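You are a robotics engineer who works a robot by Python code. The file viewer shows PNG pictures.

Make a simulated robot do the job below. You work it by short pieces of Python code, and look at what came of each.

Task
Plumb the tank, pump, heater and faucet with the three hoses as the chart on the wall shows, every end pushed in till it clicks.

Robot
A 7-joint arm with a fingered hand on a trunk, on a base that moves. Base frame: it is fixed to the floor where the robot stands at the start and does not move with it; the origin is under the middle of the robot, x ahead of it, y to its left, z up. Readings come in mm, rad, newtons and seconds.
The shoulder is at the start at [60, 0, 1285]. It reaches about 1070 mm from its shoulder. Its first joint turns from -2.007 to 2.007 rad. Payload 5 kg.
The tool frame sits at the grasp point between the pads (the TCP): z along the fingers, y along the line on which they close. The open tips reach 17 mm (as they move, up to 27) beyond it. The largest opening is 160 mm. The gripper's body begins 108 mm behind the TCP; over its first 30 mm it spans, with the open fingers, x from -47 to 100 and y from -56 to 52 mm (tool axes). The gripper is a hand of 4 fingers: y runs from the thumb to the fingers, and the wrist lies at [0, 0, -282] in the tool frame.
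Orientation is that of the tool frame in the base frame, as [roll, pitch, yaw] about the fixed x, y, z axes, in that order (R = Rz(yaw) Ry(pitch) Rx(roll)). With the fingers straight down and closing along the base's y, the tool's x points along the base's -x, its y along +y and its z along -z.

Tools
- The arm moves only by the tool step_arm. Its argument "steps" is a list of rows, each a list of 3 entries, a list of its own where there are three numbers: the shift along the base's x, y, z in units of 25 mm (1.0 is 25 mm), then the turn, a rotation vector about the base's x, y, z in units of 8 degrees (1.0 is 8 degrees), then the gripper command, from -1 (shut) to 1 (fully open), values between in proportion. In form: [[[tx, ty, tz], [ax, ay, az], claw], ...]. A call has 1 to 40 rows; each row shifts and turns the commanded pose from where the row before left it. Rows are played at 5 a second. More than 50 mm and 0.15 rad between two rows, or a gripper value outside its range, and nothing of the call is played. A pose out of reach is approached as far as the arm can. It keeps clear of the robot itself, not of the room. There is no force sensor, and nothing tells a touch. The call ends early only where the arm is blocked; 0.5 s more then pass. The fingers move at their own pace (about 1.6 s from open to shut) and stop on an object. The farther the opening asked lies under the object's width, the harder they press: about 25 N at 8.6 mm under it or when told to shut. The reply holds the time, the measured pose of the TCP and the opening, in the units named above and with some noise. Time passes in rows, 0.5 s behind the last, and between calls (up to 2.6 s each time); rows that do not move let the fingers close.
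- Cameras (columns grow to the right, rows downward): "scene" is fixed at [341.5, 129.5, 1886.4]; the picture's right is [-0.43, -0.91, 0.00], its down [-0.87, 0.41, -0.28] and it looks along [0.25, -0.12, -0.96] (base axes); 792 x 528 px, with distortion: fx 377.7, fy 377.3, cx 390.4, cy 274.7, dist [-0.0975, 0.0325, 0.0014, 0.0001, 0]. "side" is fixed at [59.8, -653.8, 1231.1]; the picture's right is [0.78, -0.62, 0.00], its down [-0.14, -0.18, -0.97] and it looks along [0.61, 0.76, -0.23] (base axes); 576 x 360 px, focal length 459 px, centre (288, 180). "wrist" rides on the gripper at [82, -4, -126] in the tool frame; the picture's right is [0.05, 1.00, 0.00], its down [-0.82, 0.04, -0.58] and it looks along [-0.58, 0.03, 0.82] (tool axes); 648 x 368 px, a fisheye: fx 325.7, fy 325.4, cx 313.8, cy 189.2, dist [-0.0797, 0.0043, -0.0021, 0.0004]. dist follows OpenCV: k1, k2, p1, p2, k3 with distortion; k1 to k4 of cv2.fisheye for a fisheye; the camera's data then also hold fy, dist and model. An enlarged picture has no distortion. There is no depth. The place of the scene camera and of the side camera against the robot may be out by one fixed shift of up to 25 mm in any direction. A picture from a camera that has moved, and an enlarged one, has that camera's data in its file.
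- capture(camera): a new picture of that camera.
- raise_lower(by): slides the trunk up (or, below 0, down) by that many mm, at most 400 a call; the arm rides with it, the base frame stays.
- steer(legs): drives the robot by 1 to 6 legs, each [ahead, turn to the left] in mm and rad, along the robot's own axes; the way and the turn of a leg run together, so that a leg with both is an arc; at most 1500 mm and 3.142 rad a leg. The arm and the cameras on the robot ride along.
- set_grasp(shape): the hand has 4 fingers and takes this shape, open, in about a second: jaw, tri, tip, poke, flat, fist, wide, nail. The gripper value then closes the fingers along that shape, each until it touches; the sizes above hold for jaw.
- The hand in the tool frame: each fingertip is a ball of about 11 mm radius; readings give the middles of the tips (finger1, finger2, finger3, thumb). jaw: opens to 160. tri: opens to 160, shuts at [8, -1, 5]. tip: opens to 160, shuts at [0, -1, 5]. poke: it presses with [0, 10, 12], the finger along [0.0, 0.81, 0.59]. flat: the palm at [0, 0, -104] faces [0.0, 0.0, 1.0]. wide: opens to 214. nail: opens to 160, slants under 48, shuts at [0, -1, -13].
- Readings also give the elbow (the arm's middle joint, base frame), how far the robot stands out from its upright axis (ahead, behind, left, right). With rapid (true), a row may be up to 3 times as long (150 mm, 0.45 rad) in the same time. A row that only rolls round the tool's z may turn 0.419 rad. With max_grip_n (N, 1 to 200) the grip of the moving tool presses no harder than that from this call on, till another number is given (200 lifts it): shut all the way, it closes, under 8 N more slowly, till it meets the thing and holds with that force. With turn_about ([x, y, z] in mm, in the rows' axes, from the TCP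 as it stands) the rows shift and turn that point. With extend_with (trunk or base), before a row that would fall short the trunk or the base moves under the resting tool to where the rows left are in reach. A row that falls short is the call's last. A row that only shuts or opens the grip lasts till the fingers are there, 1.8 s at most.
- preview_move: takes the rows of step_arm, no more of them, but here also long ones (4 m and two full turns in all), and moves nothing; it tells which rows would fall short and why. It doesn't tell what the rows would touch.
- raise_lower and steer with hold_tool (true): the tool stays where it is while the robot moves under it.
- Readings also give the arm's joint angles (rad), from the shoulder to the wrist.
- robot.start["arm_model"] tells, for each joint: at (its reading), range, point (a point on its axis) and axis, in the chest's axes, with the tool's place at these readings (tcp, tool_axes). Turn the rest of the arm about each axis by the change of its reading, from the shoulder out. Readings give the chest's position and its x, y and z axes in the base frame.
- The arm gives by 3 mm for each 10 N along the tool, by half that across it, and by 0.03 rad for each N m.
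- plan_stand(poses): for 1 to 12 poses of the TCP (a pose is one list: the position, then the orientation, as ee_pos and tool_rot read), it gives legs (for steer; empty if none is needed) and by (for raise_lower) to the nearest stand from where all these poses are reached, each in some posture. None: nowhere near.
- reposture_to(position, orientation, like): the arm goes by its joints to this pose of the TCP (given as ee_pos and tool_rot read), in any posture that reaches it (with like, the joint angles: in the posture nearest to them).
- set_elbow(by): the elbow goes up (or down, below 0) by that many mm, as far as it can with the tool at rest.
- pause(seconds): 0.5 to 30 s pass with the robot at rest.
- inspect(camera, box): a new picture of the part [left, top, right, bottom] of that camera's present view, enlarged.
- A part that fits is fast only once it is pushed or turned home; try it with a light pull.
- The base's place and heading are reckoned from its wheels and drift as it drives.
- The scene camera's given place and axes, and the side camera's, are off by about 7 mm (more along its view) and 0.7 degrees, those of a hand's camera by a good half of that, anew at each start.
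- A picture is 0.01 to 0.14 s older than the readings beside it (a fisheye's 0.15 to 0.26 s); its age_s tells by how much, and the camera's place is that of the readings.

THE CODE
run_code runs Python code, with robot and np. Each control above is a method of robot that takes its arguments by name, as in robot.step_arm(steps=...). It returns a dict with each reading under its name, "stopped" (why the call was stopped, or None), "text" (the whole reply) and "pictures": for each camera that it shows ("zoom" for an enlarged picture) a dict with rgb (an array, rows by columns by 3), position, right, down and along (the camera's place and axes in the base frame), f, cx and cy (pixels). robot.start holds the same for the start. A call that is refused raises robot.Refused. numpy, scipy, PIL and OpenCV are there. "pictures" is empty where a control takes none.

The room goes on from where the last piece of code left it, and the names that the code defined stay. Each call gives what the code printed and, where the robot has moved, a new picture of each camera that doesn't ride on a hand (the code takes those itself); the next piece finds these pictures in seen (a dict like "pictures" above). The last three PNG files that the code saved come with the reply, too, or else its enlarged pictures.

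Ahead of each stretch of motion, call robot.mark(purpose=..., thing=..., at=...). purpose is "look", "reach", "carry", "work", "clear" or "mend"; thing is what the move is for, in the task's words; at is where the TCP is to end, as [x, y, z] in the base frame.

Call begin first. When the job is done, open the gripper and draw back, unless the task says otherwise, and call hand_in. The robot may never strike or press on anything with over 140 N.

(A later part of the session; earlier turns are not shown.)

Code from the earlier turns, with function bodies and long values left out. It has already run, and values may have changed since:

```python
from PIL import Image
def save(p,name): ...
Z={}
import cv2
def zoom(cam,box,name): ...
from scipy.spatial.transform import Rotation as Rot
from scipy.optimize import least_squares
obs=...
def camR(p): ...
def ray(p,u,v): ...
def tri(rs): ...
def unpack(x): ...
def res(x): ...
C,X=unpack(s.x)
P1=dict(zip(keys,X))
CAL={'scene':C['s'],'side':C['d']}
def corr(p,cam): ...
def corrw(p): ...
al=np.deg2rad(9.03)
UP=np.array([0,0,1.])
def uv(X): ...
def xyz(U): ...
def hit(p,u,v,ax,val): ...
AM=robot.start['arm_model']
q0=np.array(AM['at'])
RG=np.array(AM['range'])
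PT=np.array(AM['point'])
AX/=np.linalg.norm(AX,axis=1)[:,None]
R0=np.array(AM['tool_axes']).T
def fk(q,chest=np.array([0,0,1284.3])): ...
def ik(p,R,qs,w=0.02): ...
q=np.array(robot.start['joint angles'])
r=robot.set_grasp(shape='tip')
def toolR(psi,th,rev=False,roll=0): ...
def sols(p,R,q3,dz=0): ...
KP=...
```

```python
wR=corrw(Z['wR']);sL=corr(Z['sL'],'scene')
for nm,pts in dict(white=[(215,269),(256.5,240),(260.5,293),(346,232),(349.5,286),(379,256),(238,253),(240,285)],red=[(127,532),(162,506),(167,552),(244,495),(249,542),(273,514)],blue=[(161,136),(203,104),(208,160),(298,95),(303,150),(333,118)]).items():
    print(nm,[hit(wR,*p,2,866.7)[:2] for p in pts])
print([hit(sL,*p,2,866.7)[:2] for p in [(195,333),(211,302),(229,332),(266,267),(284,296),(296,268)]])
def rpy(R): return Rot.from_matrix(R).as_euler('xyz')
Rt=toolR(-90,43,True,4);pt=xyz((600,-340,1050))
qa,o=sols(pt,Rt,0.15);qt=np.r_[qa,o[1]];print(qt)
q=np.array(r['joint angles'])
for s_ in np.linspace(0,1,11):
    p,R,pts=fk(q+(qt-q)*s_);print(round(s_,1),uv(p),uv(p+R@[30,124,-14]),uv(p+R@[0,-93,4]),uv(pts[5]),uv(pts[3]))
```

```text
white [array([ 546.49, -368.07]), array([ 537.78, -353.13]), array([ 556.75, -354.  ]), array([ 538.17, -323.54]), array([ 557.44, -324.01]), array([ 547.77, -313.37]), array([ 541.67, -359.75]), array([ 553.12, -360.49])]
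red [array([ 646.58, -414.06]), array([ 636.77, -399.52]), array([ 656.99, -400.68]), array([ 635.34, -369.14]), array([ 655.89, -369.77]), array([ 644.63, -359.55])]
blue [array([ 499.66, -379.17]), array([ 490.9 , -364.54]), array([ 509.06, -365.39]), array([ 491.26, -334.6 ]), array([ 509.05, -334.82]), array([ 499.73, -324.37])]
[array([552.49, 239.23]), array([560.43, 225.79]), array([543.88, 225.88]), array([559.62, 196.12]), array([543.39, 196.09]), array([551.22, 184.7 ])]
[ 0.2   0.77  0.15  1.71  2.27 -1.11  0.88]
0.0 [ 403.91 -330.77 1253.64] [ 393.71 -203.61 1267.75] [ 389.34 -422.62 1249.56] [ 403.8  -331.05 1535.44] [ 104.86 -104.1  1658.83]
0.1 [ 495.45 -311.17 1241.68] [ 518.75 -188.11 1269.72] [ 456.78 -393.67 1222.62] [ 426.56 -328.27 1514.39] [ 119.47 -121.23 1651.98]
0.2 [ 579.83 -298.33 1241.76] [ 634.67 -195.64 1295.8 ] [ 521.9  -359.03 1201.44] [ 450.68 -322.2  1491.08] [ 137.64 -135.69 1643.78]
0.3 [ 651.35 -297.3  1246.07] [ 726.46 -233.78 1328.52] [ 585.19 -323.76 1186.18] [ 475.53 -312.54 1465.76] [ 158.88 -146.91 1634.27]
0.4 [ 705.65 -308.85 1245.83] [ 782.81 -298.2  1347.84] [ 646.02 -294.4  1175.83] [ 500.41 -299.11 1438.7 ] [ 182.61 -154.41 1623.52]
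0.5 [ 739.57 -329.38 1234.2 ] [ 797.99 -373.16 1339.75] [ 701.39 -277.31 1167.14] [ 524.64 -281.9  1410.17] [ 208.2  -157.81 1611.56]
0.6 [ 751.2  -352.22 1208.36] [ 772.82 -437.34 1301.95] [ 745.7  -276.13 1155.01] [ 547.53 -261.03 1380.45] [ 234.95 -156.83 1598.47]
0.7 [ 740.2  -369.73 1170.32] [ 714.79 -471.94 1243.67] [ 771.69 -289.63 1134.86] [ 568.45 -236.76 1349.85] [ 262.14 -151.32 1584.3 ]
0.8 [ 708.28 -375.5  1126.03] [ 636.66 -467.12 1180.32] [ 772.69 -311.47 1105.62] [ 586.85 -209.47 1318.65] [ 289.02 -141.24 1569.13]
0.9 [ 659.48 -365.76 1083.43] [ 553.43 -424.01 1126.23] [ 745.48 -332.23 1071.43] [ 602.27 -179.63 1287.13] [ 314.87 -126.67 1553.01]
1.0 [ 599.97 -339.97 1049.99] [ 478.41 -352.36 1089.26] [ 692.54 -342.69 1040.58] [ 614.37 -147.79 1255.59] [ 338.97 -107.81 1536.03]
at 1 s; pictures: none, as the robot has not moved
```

```python
Rt=toolR(-90,43,True,4);pt=xyz((520,-335,1070))
qa,o=sols(pt,Rt,0.15);qt=np.r_[qa,o[1]];print(qt)
mx=0
for s_ in np.linspace(0,1,21):
    p,R,pts=fk(q+(qt-q)*s_);mx=max(mx,uv(p+R@[-30,124,-14])[0],uv(p+R@[30,124,-14])[0],uv(p+R@[0,-93,4])[0])
print('max u',mx)
assert mx<790
robot.mark(purpose='reach',thing='red hose, right end',at=[round(float(c)) for c in xyz((646,-375,873))])
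r=robot.reposture_to(position=pt.tolist(),orientation=rpy(Rt).tolist(),like=qt.tolist());print(r['text'])
POSE={}
def wshot(name,box=None):
    rr=robot.capture(camera='wrist') if box is None else robot.inspect(camera='wrist',box=box)
    p=rr['pictures']['wrist' if box is None else 'zoom'];Z[name]=p;save(p,name+'.png')
    POSE[name]=(np.array(rr['ee_pos']),Rot.from_euler('xyz',rr['tool_rot']).as_matrix()) if 'ee_pos' in rr else None
    print(name,p['position'],p['f'],p['cx'],p['cy']);return p
wshot('w2');print(POSE)
```

```text
[ 0.24  0.59  0.15  1.98  2.18 -1.03  0.96]
max u 758.975573521836
time_s: 6.7
ee_pos: [566.2, -249.3, 1068.7]
tool_rot: [3.049, -0.75, -1.349]
gripper_width: 160.2
shape: tip
fingertips: [[30.1, 125.2, -15.1], [-0.5, 90.3, 5.8], [-29.3, 125.2, -14.9], [0.4, -93.1, 4.1]]
joint angles: [0.257, 0.592, 0.168, 1.986, 2.162, -1.033, 0.97]
elbow: [302.1, -57.2, 1584.6]
trunk travel left (down, up): [-894.0, 96.0]
robot x, y, heading: [2.1, 0.7, -0.002]
stands out: [676.0, 302.0, 345.0, 345.0]
chest position: [0.2, 0.4, 1284.4]
chest axes: [[1.0, 0.0, -0.0002], [0.0, 1.0, -0.0002], [0.0002, 0.0002, 1.0]]
w2 [ 576.9 -220.9 1216. ] 325.7 313.8 189.2
{'w2': None}
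at 7 s; pictures: scene, side, w2.png
```

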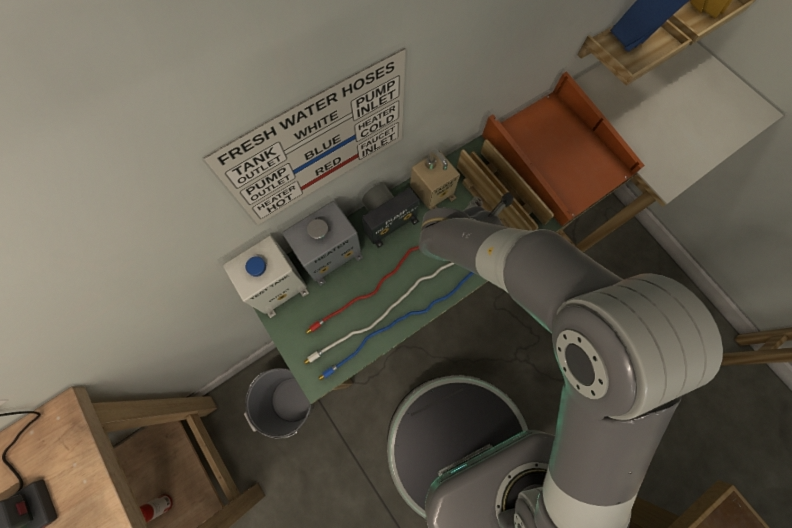

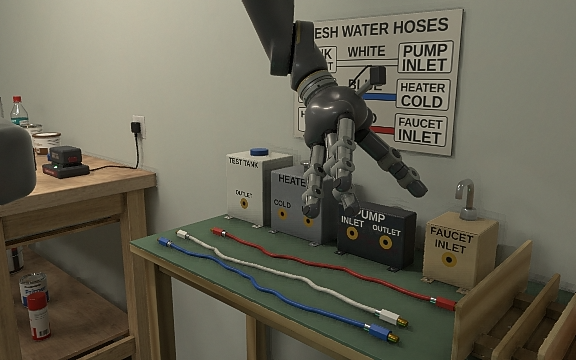

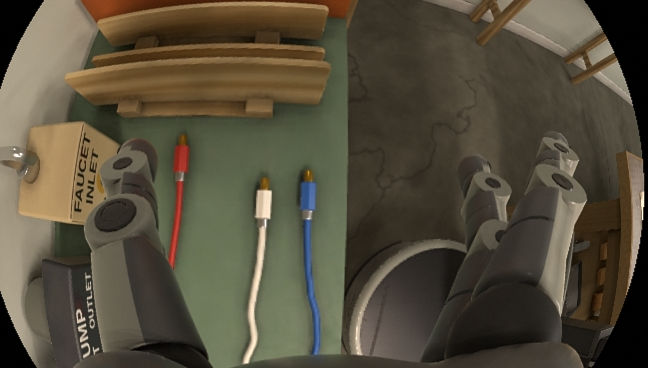

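```python
wshot('w2a',[160,110,330,240])
wshot('w2b',[140,120,220,200])
rr=robot.capture(camera='wrist');print(rr.keys(),rr['text'])
```

```text
w2a [ 576.9 -220.9 1216. ] 1101.3 591.7 380.2
w2b [ 576.9 -220.9 1216. ] 1997.8 1244.1 533.6
dict_keys(['stopped', 'text', 'taken', 'pictures']) taken
at 7 s; pictures: w2a.png, w2b.png
```

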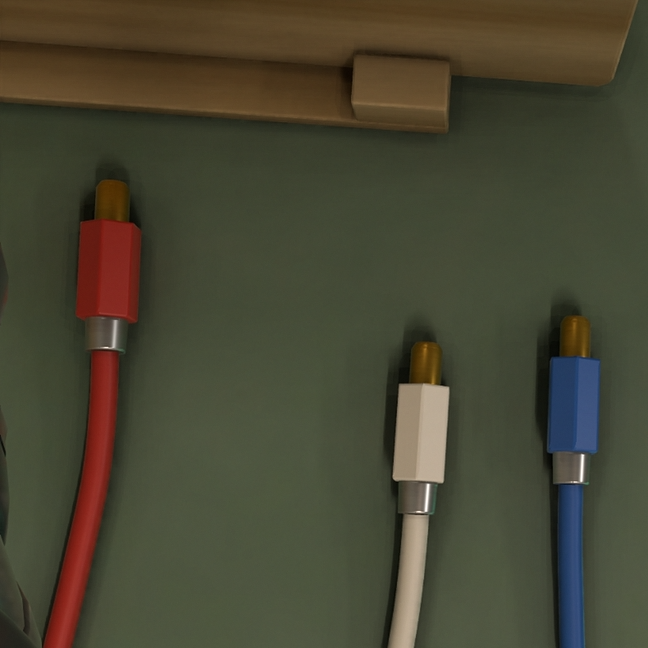

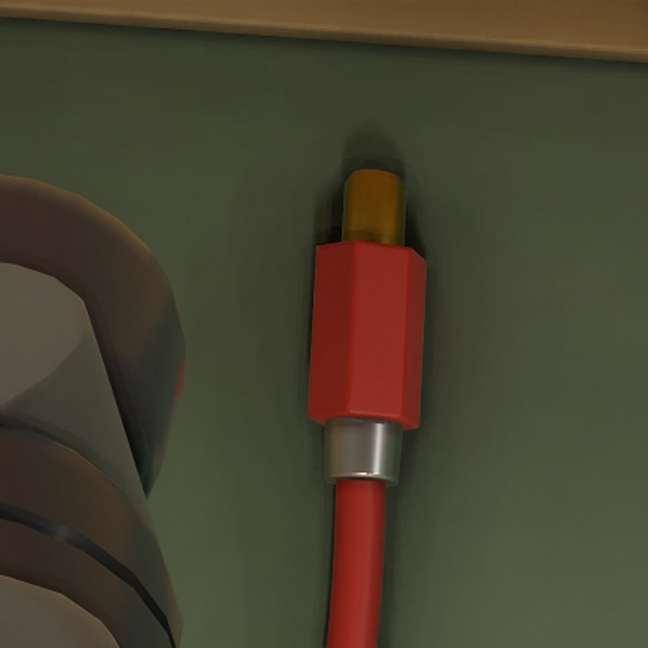

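```python
for k,v in {'rRf':('w2a',106,335),'wRf':('w2a',417,498),'bRf':('w2a',571,468),'rRt':('w2a',113,181),'wRt':('w2a',426,342),'bRt':('w2a',575,317)}.items(): obs[k].append(v)
def BA(verbose=True):
    global C,P1,CAL,HE
    keys=list(obs)
    wp=sorted({tuple(Z[n]['position']) for o in obs.values() for n,_,_ in o if n[0]=='w'});nw=len(wp)
    def cam(n,x):
        p=Z[n];R=camR(p);o=np.array(p['position'],float)
        if n[0]=='w':
            j=21+6*wp.index(tuple(p['position']))
            return o+R@x[12:15]+x[j:j+3],Rot.from_rotvec(x[j+3:j+6]).as_matrix()@R@Rot.from_rotvec(x[15:18]).as_matrix()
        j=0 if n[0]=='s' else 6
        return o+x[j:j+3]+x[18:21],Rot.from_rotvec(x[j+3:j+6]).as_matrix()@R
    names=sorted({n for o in obs.values() for n,_,_ in o})
    def res(x):
        X=x[21+6*nw:].reshape(-1,3);r=[];cs={n:cam(n,x) for n in names}
        for k,Xk in zip(keys,X):
            for n,u,v in obs[k]:
                p=Z[n];o,R=cs[n];q=R.T@(Xk-o);sg=3.0 if k.endswith('t') and k[1] in 'LR' else 1.0
                sg*=max(1,0.15*p['f']/np.linalg.norm(Xk-p['position']))
                r+=[(q[0]/q[2]*p['f']+p['cx']-u)/sg,(q[1]/q[2]*p['f']+p['cy']-v)/sg]
        r+=list(x[0:3]/5)+list(x[3:6]/0.008)+list(x[6:9]/5)+list(x[9:12]/0.008)+list(x[12:15]/3)+list(x[15:18]/0.005)+list(x[18:21]/12)
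        r+=list((x[21:21+6*nw].reshape(-1,6)/np.array([.4,.4,.4,.0015,.0015,.0015])).ravel())
        zs=[X[keys.index('s%d'%i)][2] for i in range(1,9)];r+=list((np.array(zs)-np.mean(zs))/0.3)
        zs=[X[keys.index(k)][2] for k in ('tank','cold','hot','pin','pout','fau')];r+=list((np.array(zs)-np.mean(zs))/0.2)
        zs=[X[i][2] for i,k in enumerate(keys) if k[-1] in 'tf' and len(k)==3 and k[1] in 'LR'];r+=list((np.array(zs)-np.mean(zs))/0.5)
        return np.array(r)
    x0=np.r_[np.zeros(21+6*nw),np.array([P1[k] if k in P1 else tri([ray(Z[n],u,v) for n,u,v in obs[k]])[0] for k in keys]).ravel()]
    s=least_squares(res,x0,x_scale='jac');x=s.x
    P1=dict(zip(keys,x[21+6*nw:].reshape(-1,3)))
    CAL={'scene':(x[0:3]+x[18:21],x[3:6]),'side':(x[6:9]+x[18:21],x[9:12])};HE=(x[12:15],x[15:18])
    cov=np.linalg.inv(s.jac.T@s.jac);sd=np.sqrt(np.diag(cov))
    print('rms',np.sqrt(np.mean(s.fun**2)),'max',np.abs(s.fun).max(),'HE',HE[0],HE[1]*1000,'sd',sd[12:15])
    if verbose:
        for k,e in zip(keys,sd[21+6*nw:].reshape(-1,3)):
            if k[0]!='s' or k=='s8': print(k,uv(P1[k]),e)
def corrw(p):
    q=dict(p);R=camR(p);q['position']=np.array(p['position'])+R@HE[0];q['right'],q['down'],q['along']=(R@Rot.from_rotvec(HE[1]).as_matrix()).T;return q
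BA()
def pose(r): return np.array(r['ee_pos']),Rot.from_euler('xyz',r['tool_rot']).as_matrix()
def gv(w): return float(np.clip(w/80-1,-1,1))
def mkrows(p0,R0_,wps):
    # wps: list of (p,R,grip) one per row
    rows=[]
    for p,R,g in wps:
        rows.append([((p-p0)/25).tolist(),(Rot.from_matrix(R@R0_.T).as_rotvec()/np.deg2rad(8)).tolist(),g]);p0,R0_=p,R
    return rows
def seg(p0,Ra,p1,Rb,n,g,ease=True):
    rv=Rot.from_matrix(Rb@Ra.T).as_rotvec();out=[]
    for i in range(1,n+1):
        s=i/n
        if ease: s=0.5*s+0.5*(0.5-0.5*np.cos(np.pi*s))
        out.append((p0+(p1-p0)*s,Rot.from_rotvec(rv*s).as_matrix()@Ra,g))
    return out
p0,Rc=pose(r)
Rg=toolR(-90,43,True,4);p1=xyz((645,-372,932))
rows=mkrows(p0,Rc,seg(p0,Rc,p1,Rg,9,gv(42)))
print(robot.preview_move(steps=rows)['text'])
```

```text
rms 0.43512327032593723 max 1.483680302856056 HE [1.37 0.75 0.75] [-0.22  5.67  3.18] sd [1.6  1.57 2.7 ]
tank [733.85 197.72 905.89] [2.9  3.13 3.54]
cold [733.67  61.87 905.9 ] [2.63 2.45 3.54]
hot [733.55 -18.49 905.89] [2.49 2.1  3.54]
pin [ 733.67 -138.89  905.88] [2.35 1.66 3.53]
pout [ 733.49 -219.23  905.9 ] [2.29 1.48 3.53]
fau [ 732.95 -349.19  905.88] [2.26 1.46 3.53]
s8 [ 725.61 -382.9   859.77] [2.3  1.49 3.72]
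rLt [623.53 195.37 865.24] [2.8  3.25 3.62]
wLt [556.26 242.5  865.22] [2.73 3.43 3.62]
bLt [498.74 230.92 865.21] [2.61 3.32 3.62]
rRt [ 650.57 -412.83  865.22] [2.06 1.59 3.63]
wRt [ 550.16 -366.9   865.23] [1.57 1.38 3.61]
bRt [ 502.82 -378.02  865.19] [1.42 1.41 3.61]
rLf [625.09 148.04 865.23] [2.43 2.77 3.62]
wLf [555.29 194.36 865.16] [2.39 2.96 3.6 ]
bLf [498.84 182.88 865.28] [2.27 2.86 3.59]
rRf [ 648.58 -363.39  865.08] [1.92 1.32 3.64]
wRf [ 550.6  -317.12  865.33] [1.47 1.2  3.59]
bRf [ 502.63 -328.43  865.49] [1.31 1.22 3.57]
every row is in reach
fingertips at the last pose, as now bent (base frame): [[576.0, -297.0, 974.0], [607.0, -284.0, 935.0], [566.0, -254.0, 933.0], [787.0, -254.0, 924.0]]
at 7 s; pictures: scene, side
```

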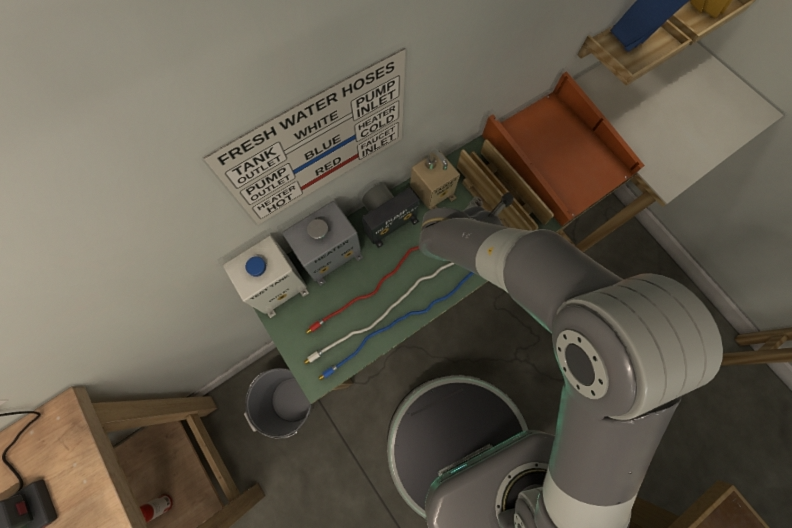

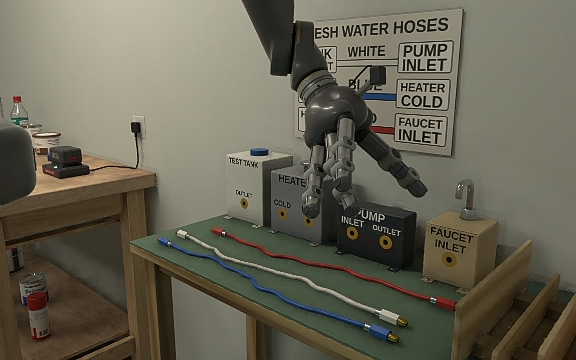

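```python
p1=xyz((648,-371,925))
rows=mkrows(p0,Rc,seg(p0,Rc,p1,Rg,10,gv(42)))
r=robot.step_arm(steps=rows);print(r['text']);print(uv(r['ee_pos']),Rot.from_matrix(pose(r)[1]@Rg.T).as_rotvec()*1000)
wshot('w3');wshot('w3a',[220,100,420,300]);zoom('side',[330,180,510,330],'d3')
```

```text
time_s: 9.1
ee_pos: [697.1, -264.8, 926.4]
tool_rot: [3.046, -0.748, -1.346]
gripper_width: 42.8
shape: tip
fingertips: [[30.7, 122.8, -14.0], [-0.2, 27.3, 5.7], [-30.0, 123.1, -13.7], [-0.6, -35.9, 4.0]]
joint angles: [0.223, 1.103, 0.159, 1.417, 2.168, -1.084, 0.916]
elbow: [412.5, -73.7, 1423.7]
joints allow a turn about the tool's z of: [2.618, -4.014]
trunk travel left (down, up): [-894.0, 96.0]
robot x, y, heading: [2.1, 0.7, -0.002]
stands out: [782.0, 302.0, 345.0, 345.0]
chest position: [-0.0, 0.1, 1284.5]
chest axes: [[1.0, 0.0, -0.0001], [0.0, 1.0, 0.0], [0.0001, 0.0, 1.0]]
[ 646.9  -370.93  926.4 ] [0.17 0.24 2.05]
w3 [ 708.9 -236.  1072.5] 325.7 313.8 189.2
w3a [ 708.9 -236.  1072.5] 960.5 302.0 285.8
d3 (360, 576, 3) 1101.5 -28.8 0.0
at 9 s; pictures: scene, side, w3.png, w3a.png, d3.png
```

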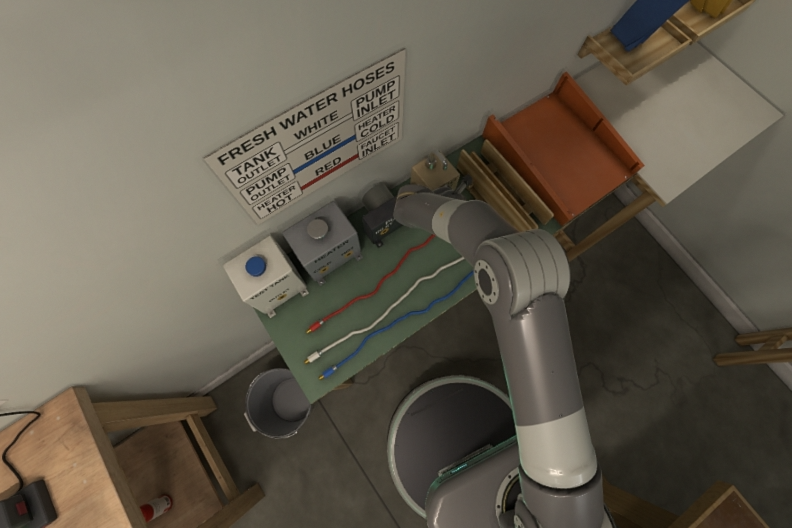

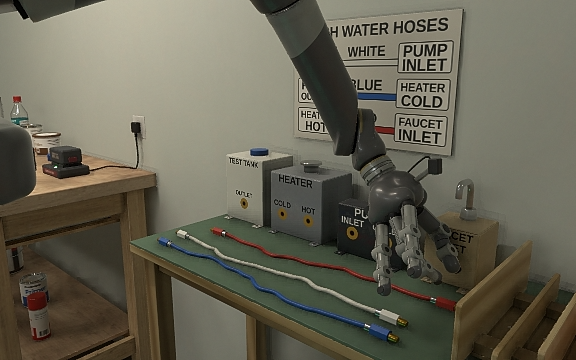

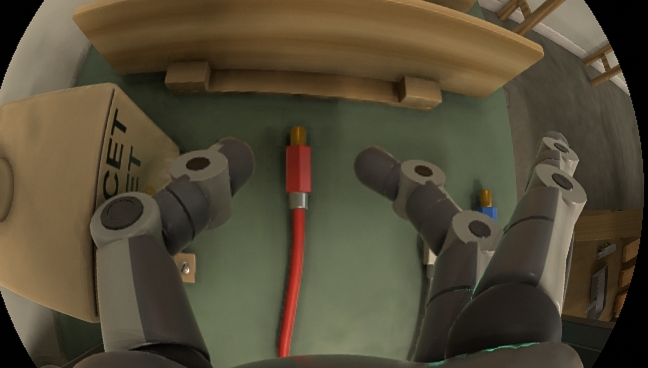

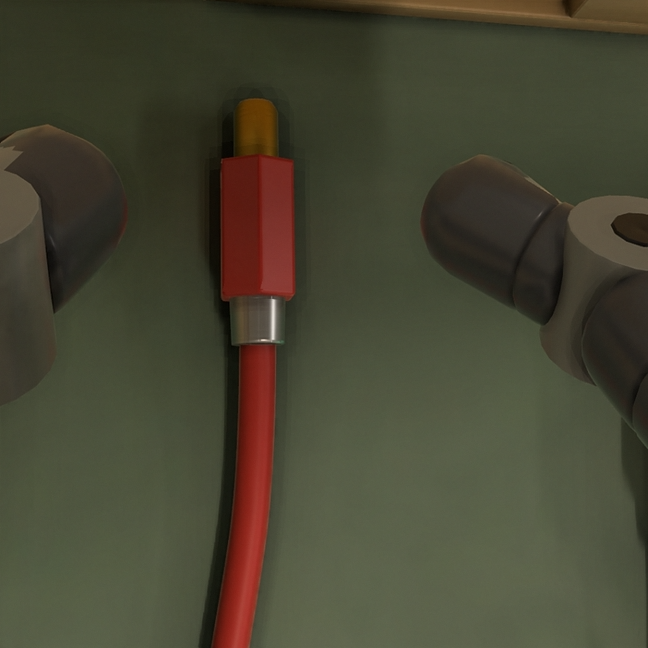

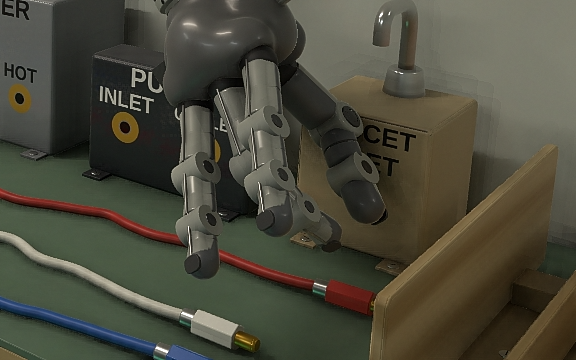

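```python
obs['rRf'].append(('w3a',258,320));obs['rRt'].append(('w3a',256,100))
wshot('w3b',[150,230,230,310])
def proj(p,X):
    q=camR(p).T@(np.array(X)-p['position']);return np.array([q[0]/q[2]*p['f']+p['cx'],q[1]/q[2]*p['f']+p['cy']])
def sph(img,p,X,rad,col=(0,255,0)):
    d=X-p['position'];L=np.linalg.norm(d);d/=L;a=np.cross(d,[0.1,0.2,1]);a/=np.linalg.norm(a);b=np.cross(d,a)
    c=X-d*rad*rad/L;rr=rad*np.sqrt(1-(rad/L)**2)
    for t in np.linspace(0,2*np.pi,40,endpoint=False):
        u=proj(p,c+rr*(a*np.cos(t)+b*np.sin(t)));cv2.circle(img,(int(round(u[0])),int(round(u[1]))),1,col,-1)
def tips(r):
    p,R=pose(r);return [p+R@np.array(t) for t in r['fingertips']]
def bright(im,g=0.65): return (255*(im/255.)**g).astype(np.uint8)
p=corrw(wshot('w3c',[200,110,420,230]));im=bright(p['rgb'])
for X,rad in zip(tips(r),(11,11,11,13)): sph(im,p,X,rad)
Image.fromarray(im).save('o1.png')
p=corr(zoom('side',[370,240,470,305],'d3b'),'side');im=bright(p['rgb'])
for X,rad in zip(tips(r),(11,11,11,13)): sph(im,p,X,rad)
Image.fromarray(im).save('o2.png');save(Z['w3b'],'w3b.png')
```

```text
w3b [ 708.9 -236.  1072.5] 1903.4 1154.7 -226.0
w3c [ 708.9 -236.  1072.5] 888.7 336.1 381.8
d3b (360, 576, 3) 2541.9 -443.1 -332.3
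at 9 s; pictures: d3b.png, o2.png, w3b.png
```

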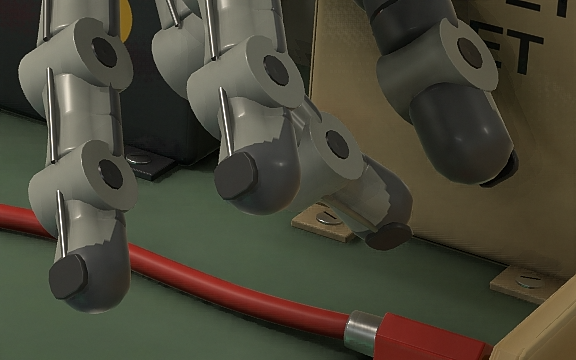

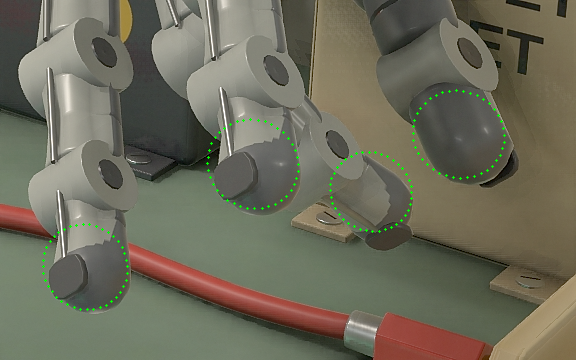

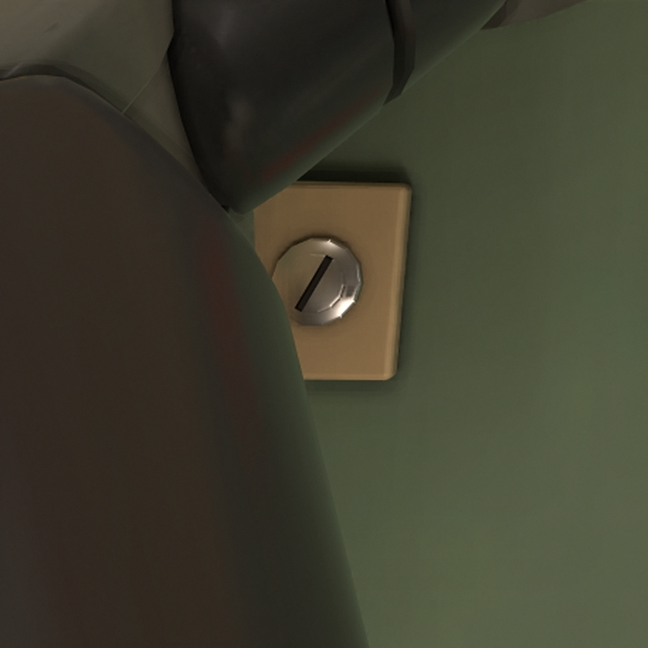

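View /workdir/runs/start0/o1.png

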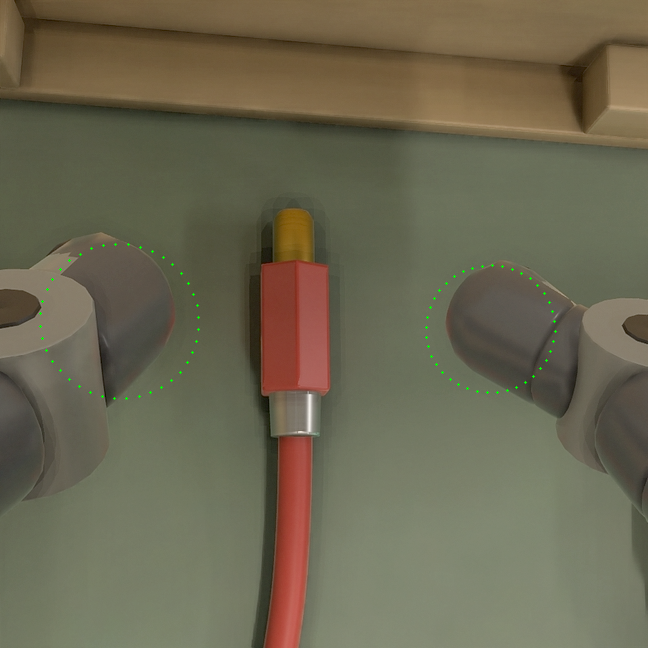

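```python
obs['s7'].append(('w3b',314,283))
tp=tips(r)
known=[('d3b',tp[2],89,271,0.8),('d3b',tp[0],257,170,0.8),('d3b',tp[3],462,138,0.8)]
import inspect as _i
def BA(verbose=True):
    global C,P1,CAL,HE
    keys=list(obs)
    names=sorted({n for o in obs.values() for n,_,_ in o}|{k[0] for k in known})
    wp=sorted({tuple(Z[n]['position']) for n in names if n[0]=='w'});nw=len(wp)
    def cam(n,x):
        p=Z[n];R=camR(p);o=np.array(p['position'],float)
        if n[0]=='w':
            j=21+6*wp.index(tuple(p['position']))
            return o+R@x[12:15]+x[j:j+3],Rot.from_rotvec(x[j+3:j+6]).as_matrix()@R@Rot.from_rotvec(x[15:18]).as_matrix()
        j=0 if n[0]=='s' else 6
        return o+x[j:j+3]+x[18:21],Rot.from_rotvec(x[j+3:j+6]).as_matrix()@R
    def res(x):
        X=x[21+6*nw:].reshape(-1,3);r=[];cs={n:cam(n,x) for n in names}
        for k,Xk in zip(keys,X):
            for n,u,v in obs[k]:
                p=Z[n];o,R=cs[n];q=R.T@(Xk-o);sg=3.0 if k.endswith('t') and k[1] in 'LR' else 1.0
                sg*=max(1,0.15*p['f']/np.linalg.norm(Xk-p['position']))
                r+=[(q[0]/q[2]*p['f']+p['cx']-u)/sg,(q[1]/q[2]*p['f']+p['cy']-v)/sg]
        for n,Xk,u,v,sm in known:
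            p=Z[n];o,R=cs[n];q=R.T@(Xk-o);sg=sm*p['f']/np.linalg.norm(Xk-p['position'])
            r+=[(q[0]/q[2]*p['f']+p['cx']-u)/sg,(q[1]/q[2]*p['f']+p['cy']-v)/sg]
        r+=list(x[0:3]/5)+list(x[3:6]/0.008)+list(x[6:9]/5)+list(x[9:12]/0.008)+list(x[12:15]/3)+list(x[15:18]/0.005)+list(x[18:21]/12)
        r+=list((x[21:21+6*nw].reshape(-1,6)/np.array([.4,.4,.4,.0015,.0015,.0015])).ravel())
        zs=[X[keys.index('s%d'%i)][2] for i in range(1,9)];r+=list((np.array(zs)-np.mean(zs))/0.3)
        zs=[X[keys.index(k)][2] for k in ('tank','cold','hot','pin','pout','fau')];r+=list((np.array(zs)-np.mean(zs))/0.2)
        zs=[X[i][2] for i,k in enumerate(keys) if k[-1] in 'tf' and len(k)==3 and k[1] in 'LR'];r+=list((np.array(zs)-np.mean(zs))/0.5)
        return np.array(r)
    x0=np.r_[np.zeros(21+6*nw),np.array([P1[k] if k in P1 else tri([ray(Z[n],u,v) for n,u,v in obs[k]])[0] for k in keys]).ravel()]
    s=least_squares(res,x0,x_scale='jac');x=s.x
    P1=dict(zip(keys,x[21+6*nw:].reshape(-1,3)))
    CAL={'scene':(x[0:3]+x[18:21],x[3:6]),'side':(x[6:9]+x[18:21],x[9:12])};HE=(x[12:15],x[15:18])
    cov=np.linalg.inv(s.jac.T@s.jac);sd=np.sqrt(np.diag(cov))
    print('rms',np.sqrt(np.mean(s.fun**2)),'max',np.abs(s.fun).max(),'HE',HE[0],HE[1]*1000,'sd',sd[12:15])
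    if verbose:
        for k,e in zip(keys,sd[21+6*nw:].reshape(-1,3)):
            if k[0]!='s' or k=='s8': print(k,uv(P1[k]),e)
BA()
w=corrw(Z['w3a']);zz=P1['rRf'][2]
print([hit(w,*p,2,zz)[:2] for p in [(256,99),(221,159),(294,159),(221,299),(295,299),(258,345),(231,320),(285,320),(234,140),(278,140)]])
print('ridge',hit(w,261,156,2,zz+9),hit(w,262,293,2,zz+9))
d=corr(Z['d3b'],'side')
print('foot corners',hit(d,291,222,2,856),hit(d,491,281,2,856))
```

```text
rms 0.44513729110881217 max 2.0613650402329995 HE [ 2.29  2.14 -1.04] [1.35 5.47 3.57] sd [1.04 0.98 1.24]
tank [732.96 198.64 907.31] [1.81 2.49 0.86]
cold [732.81  62.78 907.32] [1.5  1.98 0.85]
hot [732.71 -17.58 907.3 ] [1.35 1.71 0.85]
pin [ 732.85 -138.01  907.29] [1.16 1.29 0.85]
pout [ 732.69 -218.35  907.32] [1.08 1.06 0.85]
fau [ 732.17 -348.31  907.3 ] [1.06 0.8  0.84]
s8 [ 724.76 -382.03  861.24] [1.09 0.75 0.94]
rLt [622.63 196.26 866.71] [2.05 2.66 0.85]
wLt [555.36 243.42 866.69] [2.09 2.78 0.85]
bLt [497.84 231.88 866.68] [2.04 2.69 0.85]
rRt [ 650.18 -412.11  866.61] [0.88 0.73 0.83]
wRt [ 549.42 -366.1   866.69] [0.82 0.69 0.81]
bRt [ 502.07 -377.23  866.67] [0.79 0.69 0.8 ]
rLf [624.19 148.93 866.7 ] [1.57 2.19 0.79]
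wLf [554.4  195.27 866.65] [1.66 2.32 0.77]
bLf [497.95 183.81 866.79] [1.65 2.24 0.76]
rRf [ 647.96 -362.68  866.47] [0.72 0.56 0.73]
wRf [ 549.86 -316.29  866.8 ] [0.6  0.54 0.71]
bRf [ 501.87 -327.62  866.98] [0.58 0.52 0.69]
[array([ 650.5 , -412.64]), array([ 657.65, -398.38]), array([ 641.49, -399.42]), array([ 656.23, -367.29]), array([ 640.15, -368.06]), array([ 647.82, -357.68]), array([ 653.87, -362.83]), array([ 642.17, -363.36]), array([ 654.98, -402.88]), array([ 645.22, -403.53])]
ridge [ 649.37 -397.13  875.47] [ 647.99 -367.86  875.47]
foot corners [ 722.99 -301.33  856.  ] [ 726.02 -369.1   856.  ]
at 9 s; pictures: none, as the robot has not moved
```

```python
def fray(p,u,v):
    K=np.array([[p['f'],0,p['cx']],[0,p['fy'],p['cy']],[0,0,1]])
    if p.get('model')=='fisheye': xy=cv2.fisheye.undistortPoints(np.array([[[u,v]]],float),K,np.array(p['dist']))[0,0]
    else: xy=cv2.undistortPoints(np.array([[[u,v]]],float),K,np.array(p['dist']))[0,0]
    d=camR(p)@np.r_[xy,1];return np.array(p['position'],float),d/np.linalg.norm(d)
w3=corrw(Z['w3']);d3=corr(Z['d3'],'side');pc,Rc=pose(r)
for nm,a_,b_ in [('thumb mid',(120,213),(350,118)),('thumb distal',(199,164),(367,168)),('f2 distal',(423,171),(310,207)),('f1 mid',(563,183),(275,121)),('f1 distal',(561,149),(283,174))]:
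    X,e=tri([fray(w3,*a_),ray(d3,*b_)]);print(nm,Rc.T@(X-pc),uv(X),np.array(e))
PIN=np.array([0,-2.5,4.85])
Rg=toolR(-87.4,28,True,3);pg=xyz((648.7,-378.3,870.5))-Rg@PIN
print(uv(pg),[uv(pg+Rg@np.array(t)) for t in r['fingertips']])
```

```text
thumb mid [ 12.17 -68.83 -51.74] [ 718.74 -344.4   967.62] [0.55 0.55]
thumb distal [ 11.45 -47.45 -15.45] [ 695.57 -368.67  942.14] [0.13 0.13]
f2 distal [ 10.68  48.84 -10.94] [ 599.25 -371.37  945.06] [0.86 0.86]
f1 mid [ 41.19  79.33 -63.91] [ 572.97 -357.63 1006.6 ] [0.15 0.15]
f1 distal [ 40.63 106.02 -33.52] [ 544.81 -378.01  985.91] [0.83 0.83]
[ 646.33 -376.13  874.91] [array([ 526.15, -402.14,  908.07]), array([ 618.94, -379.87,  871.22]), array([ 521.92, -348.82,  879.36]), array([ 682.  , -375.86,  869.22])]
at 9 s; pictures: none, as the robot has not moved
```

```python
PIN=np.array([0,-3.0,4.85])
Rg=toolR(-87.4,22,True,3);pg=xyz((645.7,-378.0,871.3))-Rg@PIN
p0,Rc=pose(r);print(uv(p0),uv(pg))
wps=seg(p0,Rc,pg,Rg,9,gv(30))
# take the sideways shift early
U0=uv(p0);Ug=uv(pg);w2=[]
for i,(p,R,g) in enumerate(wps):
    U=uv(p);U[0]=U0[0]+(Ug[0]-U0[0])*min(1,(i+1)/2);U[2]=U0[2]+(Ug[2]-U0[2])*[0.02,0.08,0.2,0.37,0.55,0.72,0.86,0.95,1][i];w2.append((xyz(U),R,g))
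robot.mark(purpose='reach',thing='red hose, right end',at=pg.round().tolist())
r=robot.step_arm(steps=mkrows(p0,Rc,w2));print(r['text']);print(uv(r['ee_pos']),Rot.from_matrix(pose(r)[1]@Rg.T).as_rotvec()*1000);print([uv(t) for t in tips(r)])
wshot('w4');wshot('w4a',[220,100,420,300]);zoom('side',[360,250,500,345],'d4')
```

```text
[ 646.9  -370.93  926.4 ] [ 642.86 -376.31  875.95]
time_s: 11.2
ee_pos: [697.1, -269.6, 881.2]
tool_rot: [3.094, -0.384, -1.356]
gripper_width: 30.0
shape: tip
fingertips: [[30.0, 123.6, -15.5], [0.6, 23.8, 6.5], [-29.7, 124.0, -15.7], [0.2, -24.4, 3.0]]
joint angles: [0.494, 1.166, 0.38, 1.318, 2.332, -0.958, 0.492]
elbow: [394.3, -159.5, 1402.8]
joints allow a turn about the tool's z of: [2.793, -3.665]
trunk travel left (down, up): [-894.0, 96.0]
robot x, y, heading: [2.1, 0.7, -0.002]
stands out: [778.0, 302.0, 345.0, 345.0]
chest position: [-0.9, 0.3, 1283.8]
chest axes: [[1.0, 0.0001, 0.0006], [-0.0001, 1.0, -0.0001], [-0.0006, 0.0001, 1.0]]
[ 646.15 -375.67  881.2 ] [ 1.22 -8.16 -6.01]
[array([ 524.76, -402.46,  912.25]), array([ 622.25, -379.61,  876.45]), array([ 521.2 , -347.14,  890.08]), array([ 670.44, -376.02,  877.42])]
w4 [ 714. -297. 1025.] 325.7 313.8 189.2
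w4a [ 714. -297. 1025.] 960.5 302.0 285.8
d4 (360, 576, 3) 1739.2 -250.1 -265.3
at 11 s; pictures: scene, side, w4.png, w4a.png, d4.png
```

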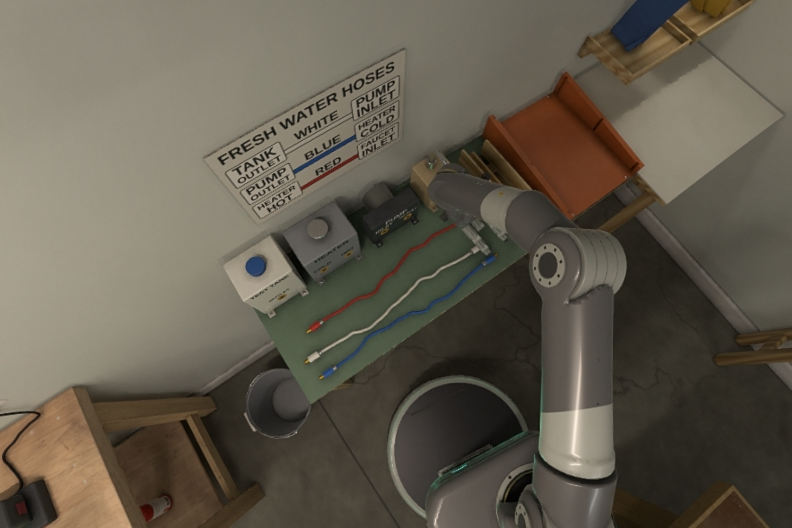

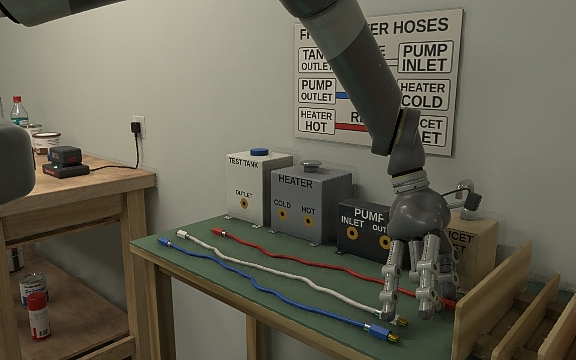

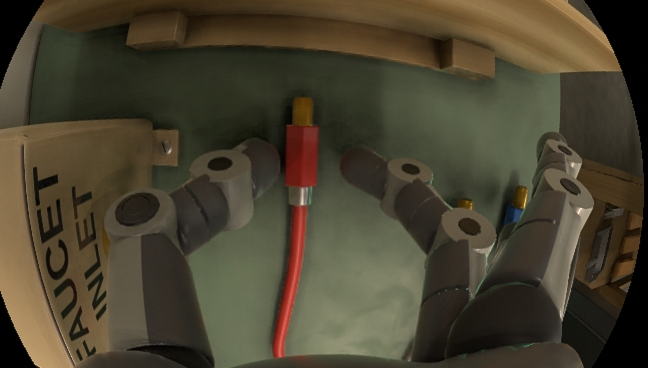

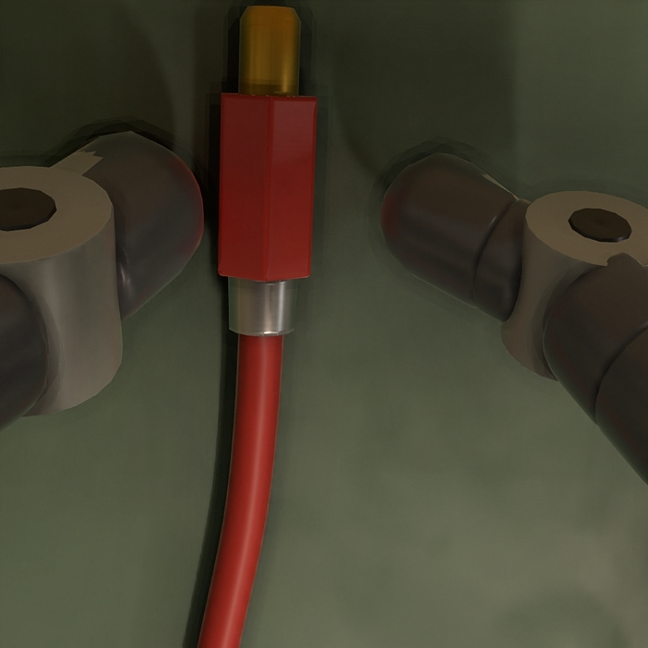

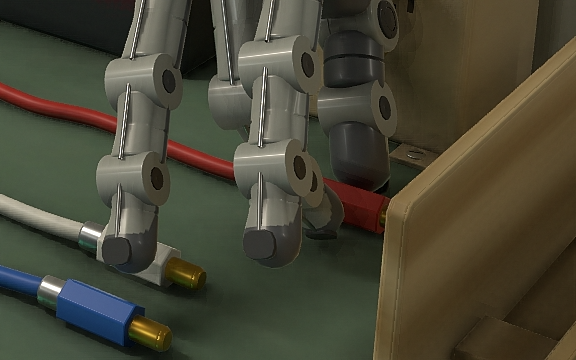

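```python
r=robot.pause(seconds=0.5);print(r['text']);print(uv(r['ee_pos']),Rot.from_matrix(pose(r)[1]@Rg.T).as_rotvec()*1000);print([uv(t) for t in tips(r)])
p=corr(zoom('side',[400,285,464,325],'d4b'),'side');im=bright(p['rgb'])
for X,rad in zip(tips(r),(11,11,11,12)):
    sph(im,p,X,rad);u=proj(p,[X[0],X[1],857.3]);cv2.drawMarker(im,(int(u[0]),int(u[1])),(255,255,0),cv2.MARKER_CROSS,8)
Image.fromarray(im).save('o2.png')
p=zoom('side',[380,170,520,300],'d4c');Image.fromarray(bright(p['rgb'])).save('o3.png')
p=zoom('scene',[400,150,540,280],'s4c');Image.fromarray(bright(p['rgb'])).save('o4.png')
import os
for n in ('d4b','d4c','s4c'): os.remove(n+'.png')
```

```text
time_s: 11.7
ee_pos: [696.7, -269.5, 881.4]
tool_rot: [3.096, -0.385, -1.355]
gripper_width: 29.5
shape: tip
fingertips: [[30.0, 123.6, -15.5], [0.6, 23.8, 6.5], [-29.7, 124.0, -15.7], [0.0, -26.0, 2.3]]
joint angles: [0.496, 1.164, 0.38, 1.321, 2.33, -0.953, 0.492]
elbow: [390.3, -162.1, 1403.4]
trunk travel left (down, up): [-894.0, 96.0]
robot x, y, heading: [2.1, 0.7, -0.002]
stands out: [777.0, 302.0, 345.0, 345.0]
chest position: [-1.1, 0.6, 1283.6]
chest axes: [[1.0, 0.0, 0.0007], [0.0, 1.0, -0.0003], [-0.0007, 0.0003, 1.0]]
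[ 645.77 -375.51  881.4 ] [  0.66 -10.18  -4.25]
[array([ 524.37, -402.49,  912.24]), array([ 621.89, -379.49,  876.61]), array([ 520.75, -347.19,  890.02]), array([ 671.67, -375.31,  878.17])]
d4b (360, 576, 3) 4130.6 -1008.0 -945.0
d4c (360, 576, 3) 1271.0 -160.6 27.7
s4c (524, 792, 3) 1481.6 76.0 503.0
at 12 s; pictures: scene, side, o2.png, o3.png, o4.png
```

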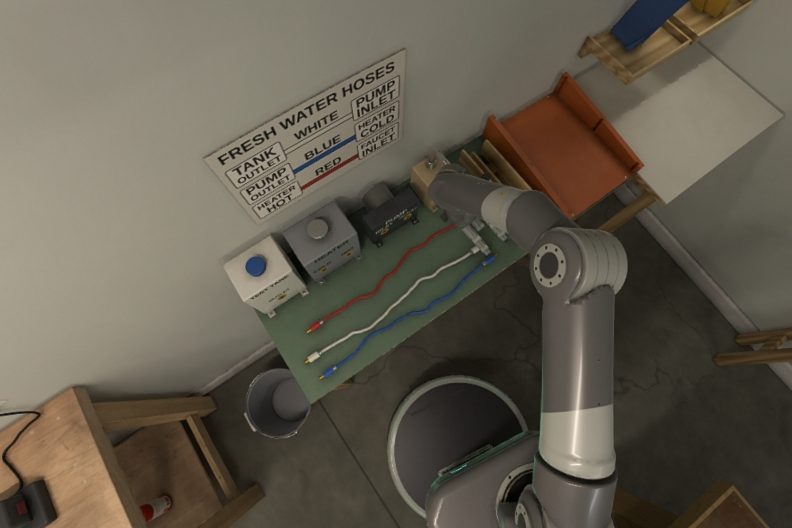

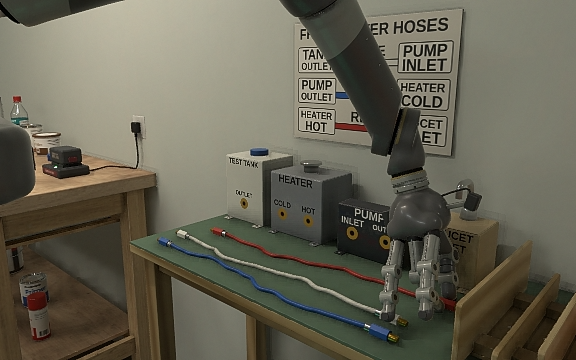

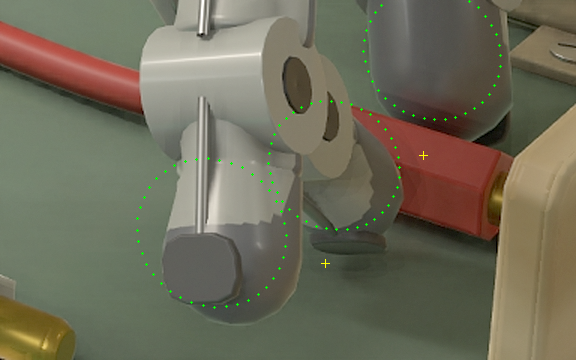

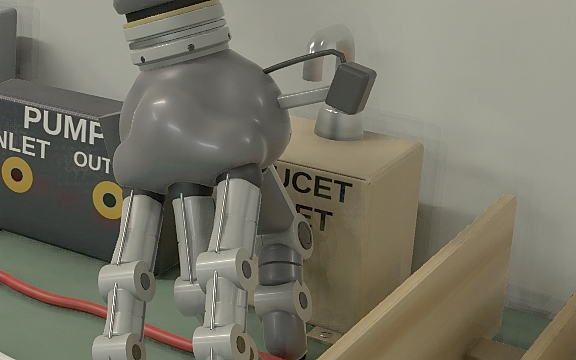

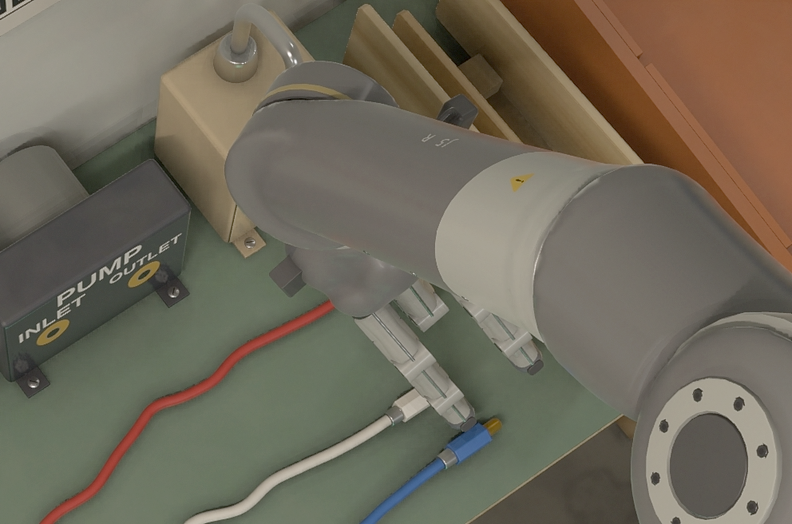

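```python
robot.mark(purpose='reach',thing='red hose, right end',at=xyz((646,-376,880)).round().tolist())
d=xyz((3,0,4))/25
r=robot.step_arm(steps=[[d.tolist(),[0,0,0],gv(30)],[[0,0,0],[0,0,0],-1]]);print(r['text']);print(uv(r['ee_pos']),Rot.from_matrix(pose(r)[1]@Rg.T).as_rotvec()*1000);print([uv(t) for t in tips(r)])
wshot('w5a',[220,80,420,280])
p=corr(zoom('side',[400,285,464,325],'d5b'),'side');im=bright(p['rgb'])
for X,rad in zip(tips(r),(11,11,11,12)):
    sph(im,p,X,rad)
Image.fromarray(im).save('d5b.png');Image.fromarray(bright(Z['w5a']['rgb'])).save('w5a.png')
```

```text
time_s: 13.4
ee_pos: [699.3, -271.8, 880.5]
tool_rot: [3.088, -0.385, -1.352]
gripper_width: 5.4
shape: tip
fingertips: [[30.6, 121.1, -12.2], [-0.3, 12.4, 5.1], [-30.5, 121.1, -11.6], [0.5, -14.1, 4.7]]
joint angles: [0.492, 1.169, 0.384, 1.306, 2.342, -0.972, 0.487]
elbow: [393.1, -163.1, 1403.8]
joints allow a turn about the tool's z of: [2.793, -3.665]
trunk travel left (down, up): [-894.0, 96.0]
robot x, y, heading: [2.1, 0.7, -0.002]
stands out: [771.0, 302.0, 345.0, 345.0]
chest position: [-0.2, -0.4, 1285.5]
chest axes: [[1.0, -0.0001, 0.0001], [0.0001, 1.0, 0.0], [-0.0001, 0.0, 1.0]]
[ 647.97 -378.19  880.5 ] [-0.96 -2.94 -4.25]
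[array([ 529.23, -406.85,  909.29]), array([ 635.43, -380.34,  876.28]), array([ 525.75, -350.56,  885.79]), array([ 661.93, -379.85,  875.64])]
w5a [ 717.  -296.9 1026.6] 961.8 301.9 356.3
d5b (360, 576, 3) 4130.6 -1008.0 -945.0
at 14 s; pictures: scene, side, d5b.png, w5a.png
```

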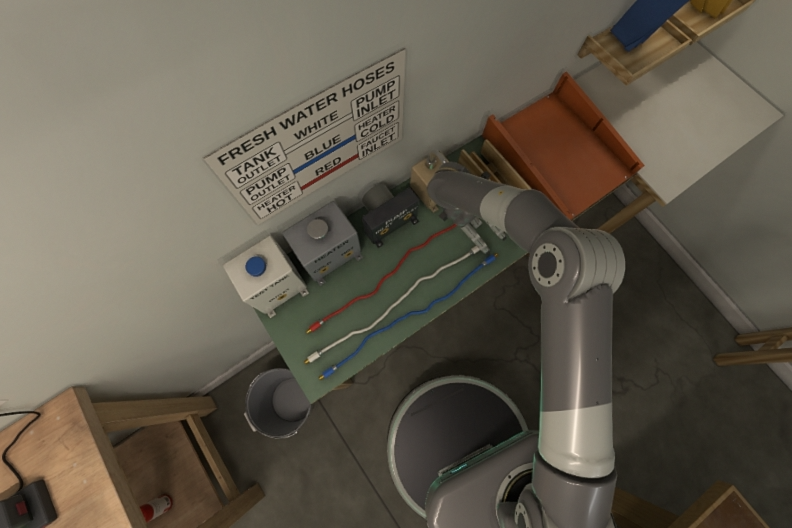

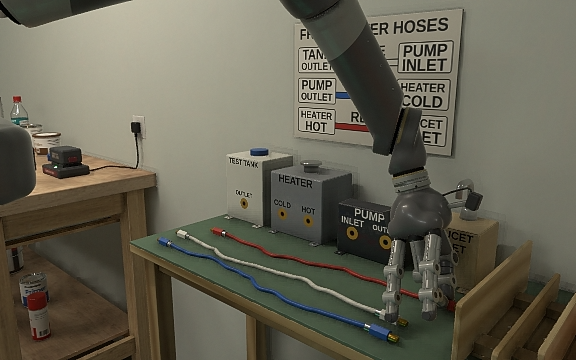

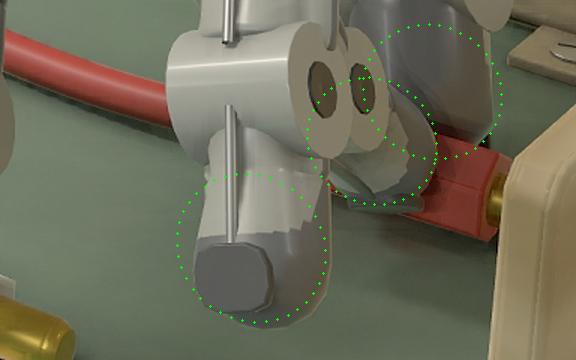

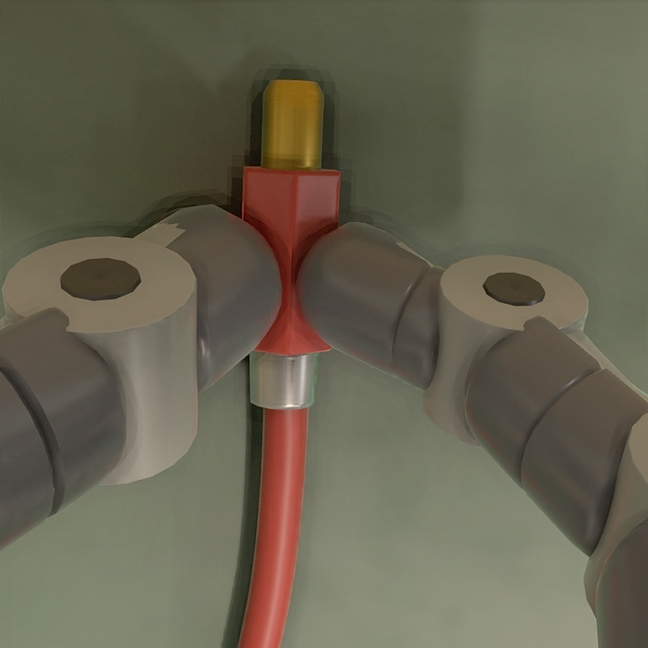

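```python
def plugmodel(F,d,rollp=0):
    # F: centre of hex front face, d: nose direction
    d=d/np.linalg.norm(d);s=np.cross(UP,d);s/=np.linalg.norm(s);u=np.cross(d,s);L=[]
    hx=[9.24*(np.cos(a)*u+np.sin(a)*s) for a in np.arange(6)*np.pi/3+rollp]
    for i in range(6):
        L+=[(F+hx[i],F+hx[(i+1)%6]),(F-30*d+hx[i],F-30*d+hx[(i+1)%6]),(F+hx[i],F-30*d+hx[i])]
    for ax,rad in ((14,4),(12,5),(0,5),(-40,6)):
        c=[F+ax*d+rad*(np.cos(a)*u+np.sin(a)*s) for a in np.linspace(0,2*np.pi,17)];L+=list(zip(c[:-1],c[1:]))
    return L
def drawL(im,p,L,col=(0,255,255)):
    for a_,b_ in L: cv2.line(im,tuple(int(round(c*16)) for c in proj(p,a_)),tuple(int(round(c*16)) for c in proj(p,b_)),col,1,cv2.LINE_AA,4)
for n in ('w4a','w5a'):
    w=corrw(Z[n]);print(n,[hit(w,*px,2,875.8) for px in ([(276,95),(270,280)] if n=='w4a' else [(296,170),(289,354)])])
dn=xyz((np.cos(np.deg2rad(-87.6)),np.sin(np.deg2rad(-87.6)),0));F=xyz((649.5,-398.0,866.6))
out=[]
for n,c in (('d4b','side'),('d5b','side')):
    p=corr(Z[n],c);im=bright(p['rgb']);drawL(im,p,plugmodel(F,dn));out.append(im)
Image.fromarray(np.vstack(out)).resize((864,1080),Image.LANCZOS).save('o1.png')
p=corrw(Z['w5a']);im=bright(p['rgb']);drawL(im,p,plugmodel(F,dn))
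for X,rad in zip(tips(r),(11,11,11,12)): sph(im,p,X,rad)
Image.fromarray(im).save('o2.png')
p=zoom('side',[415,288,447,308],'d5c');Image.fromarray(bright(p['rgb'],0.5)).save('d5c.png')
```

```text
w4a [array([ 649.38, -398.89,  875.8 ]), array([ 647.97, -369.65,  875.8 ])]
w5a [array([ 647.84, -398.98,  875.8 ]), array([ 646.45, -369.51,  875.8 ])]
d5c (360, 576, 3) 7343.4 -2000.0 -1708.0
at 14 s; pictures: o1.png, o2.png, d5c.png
```

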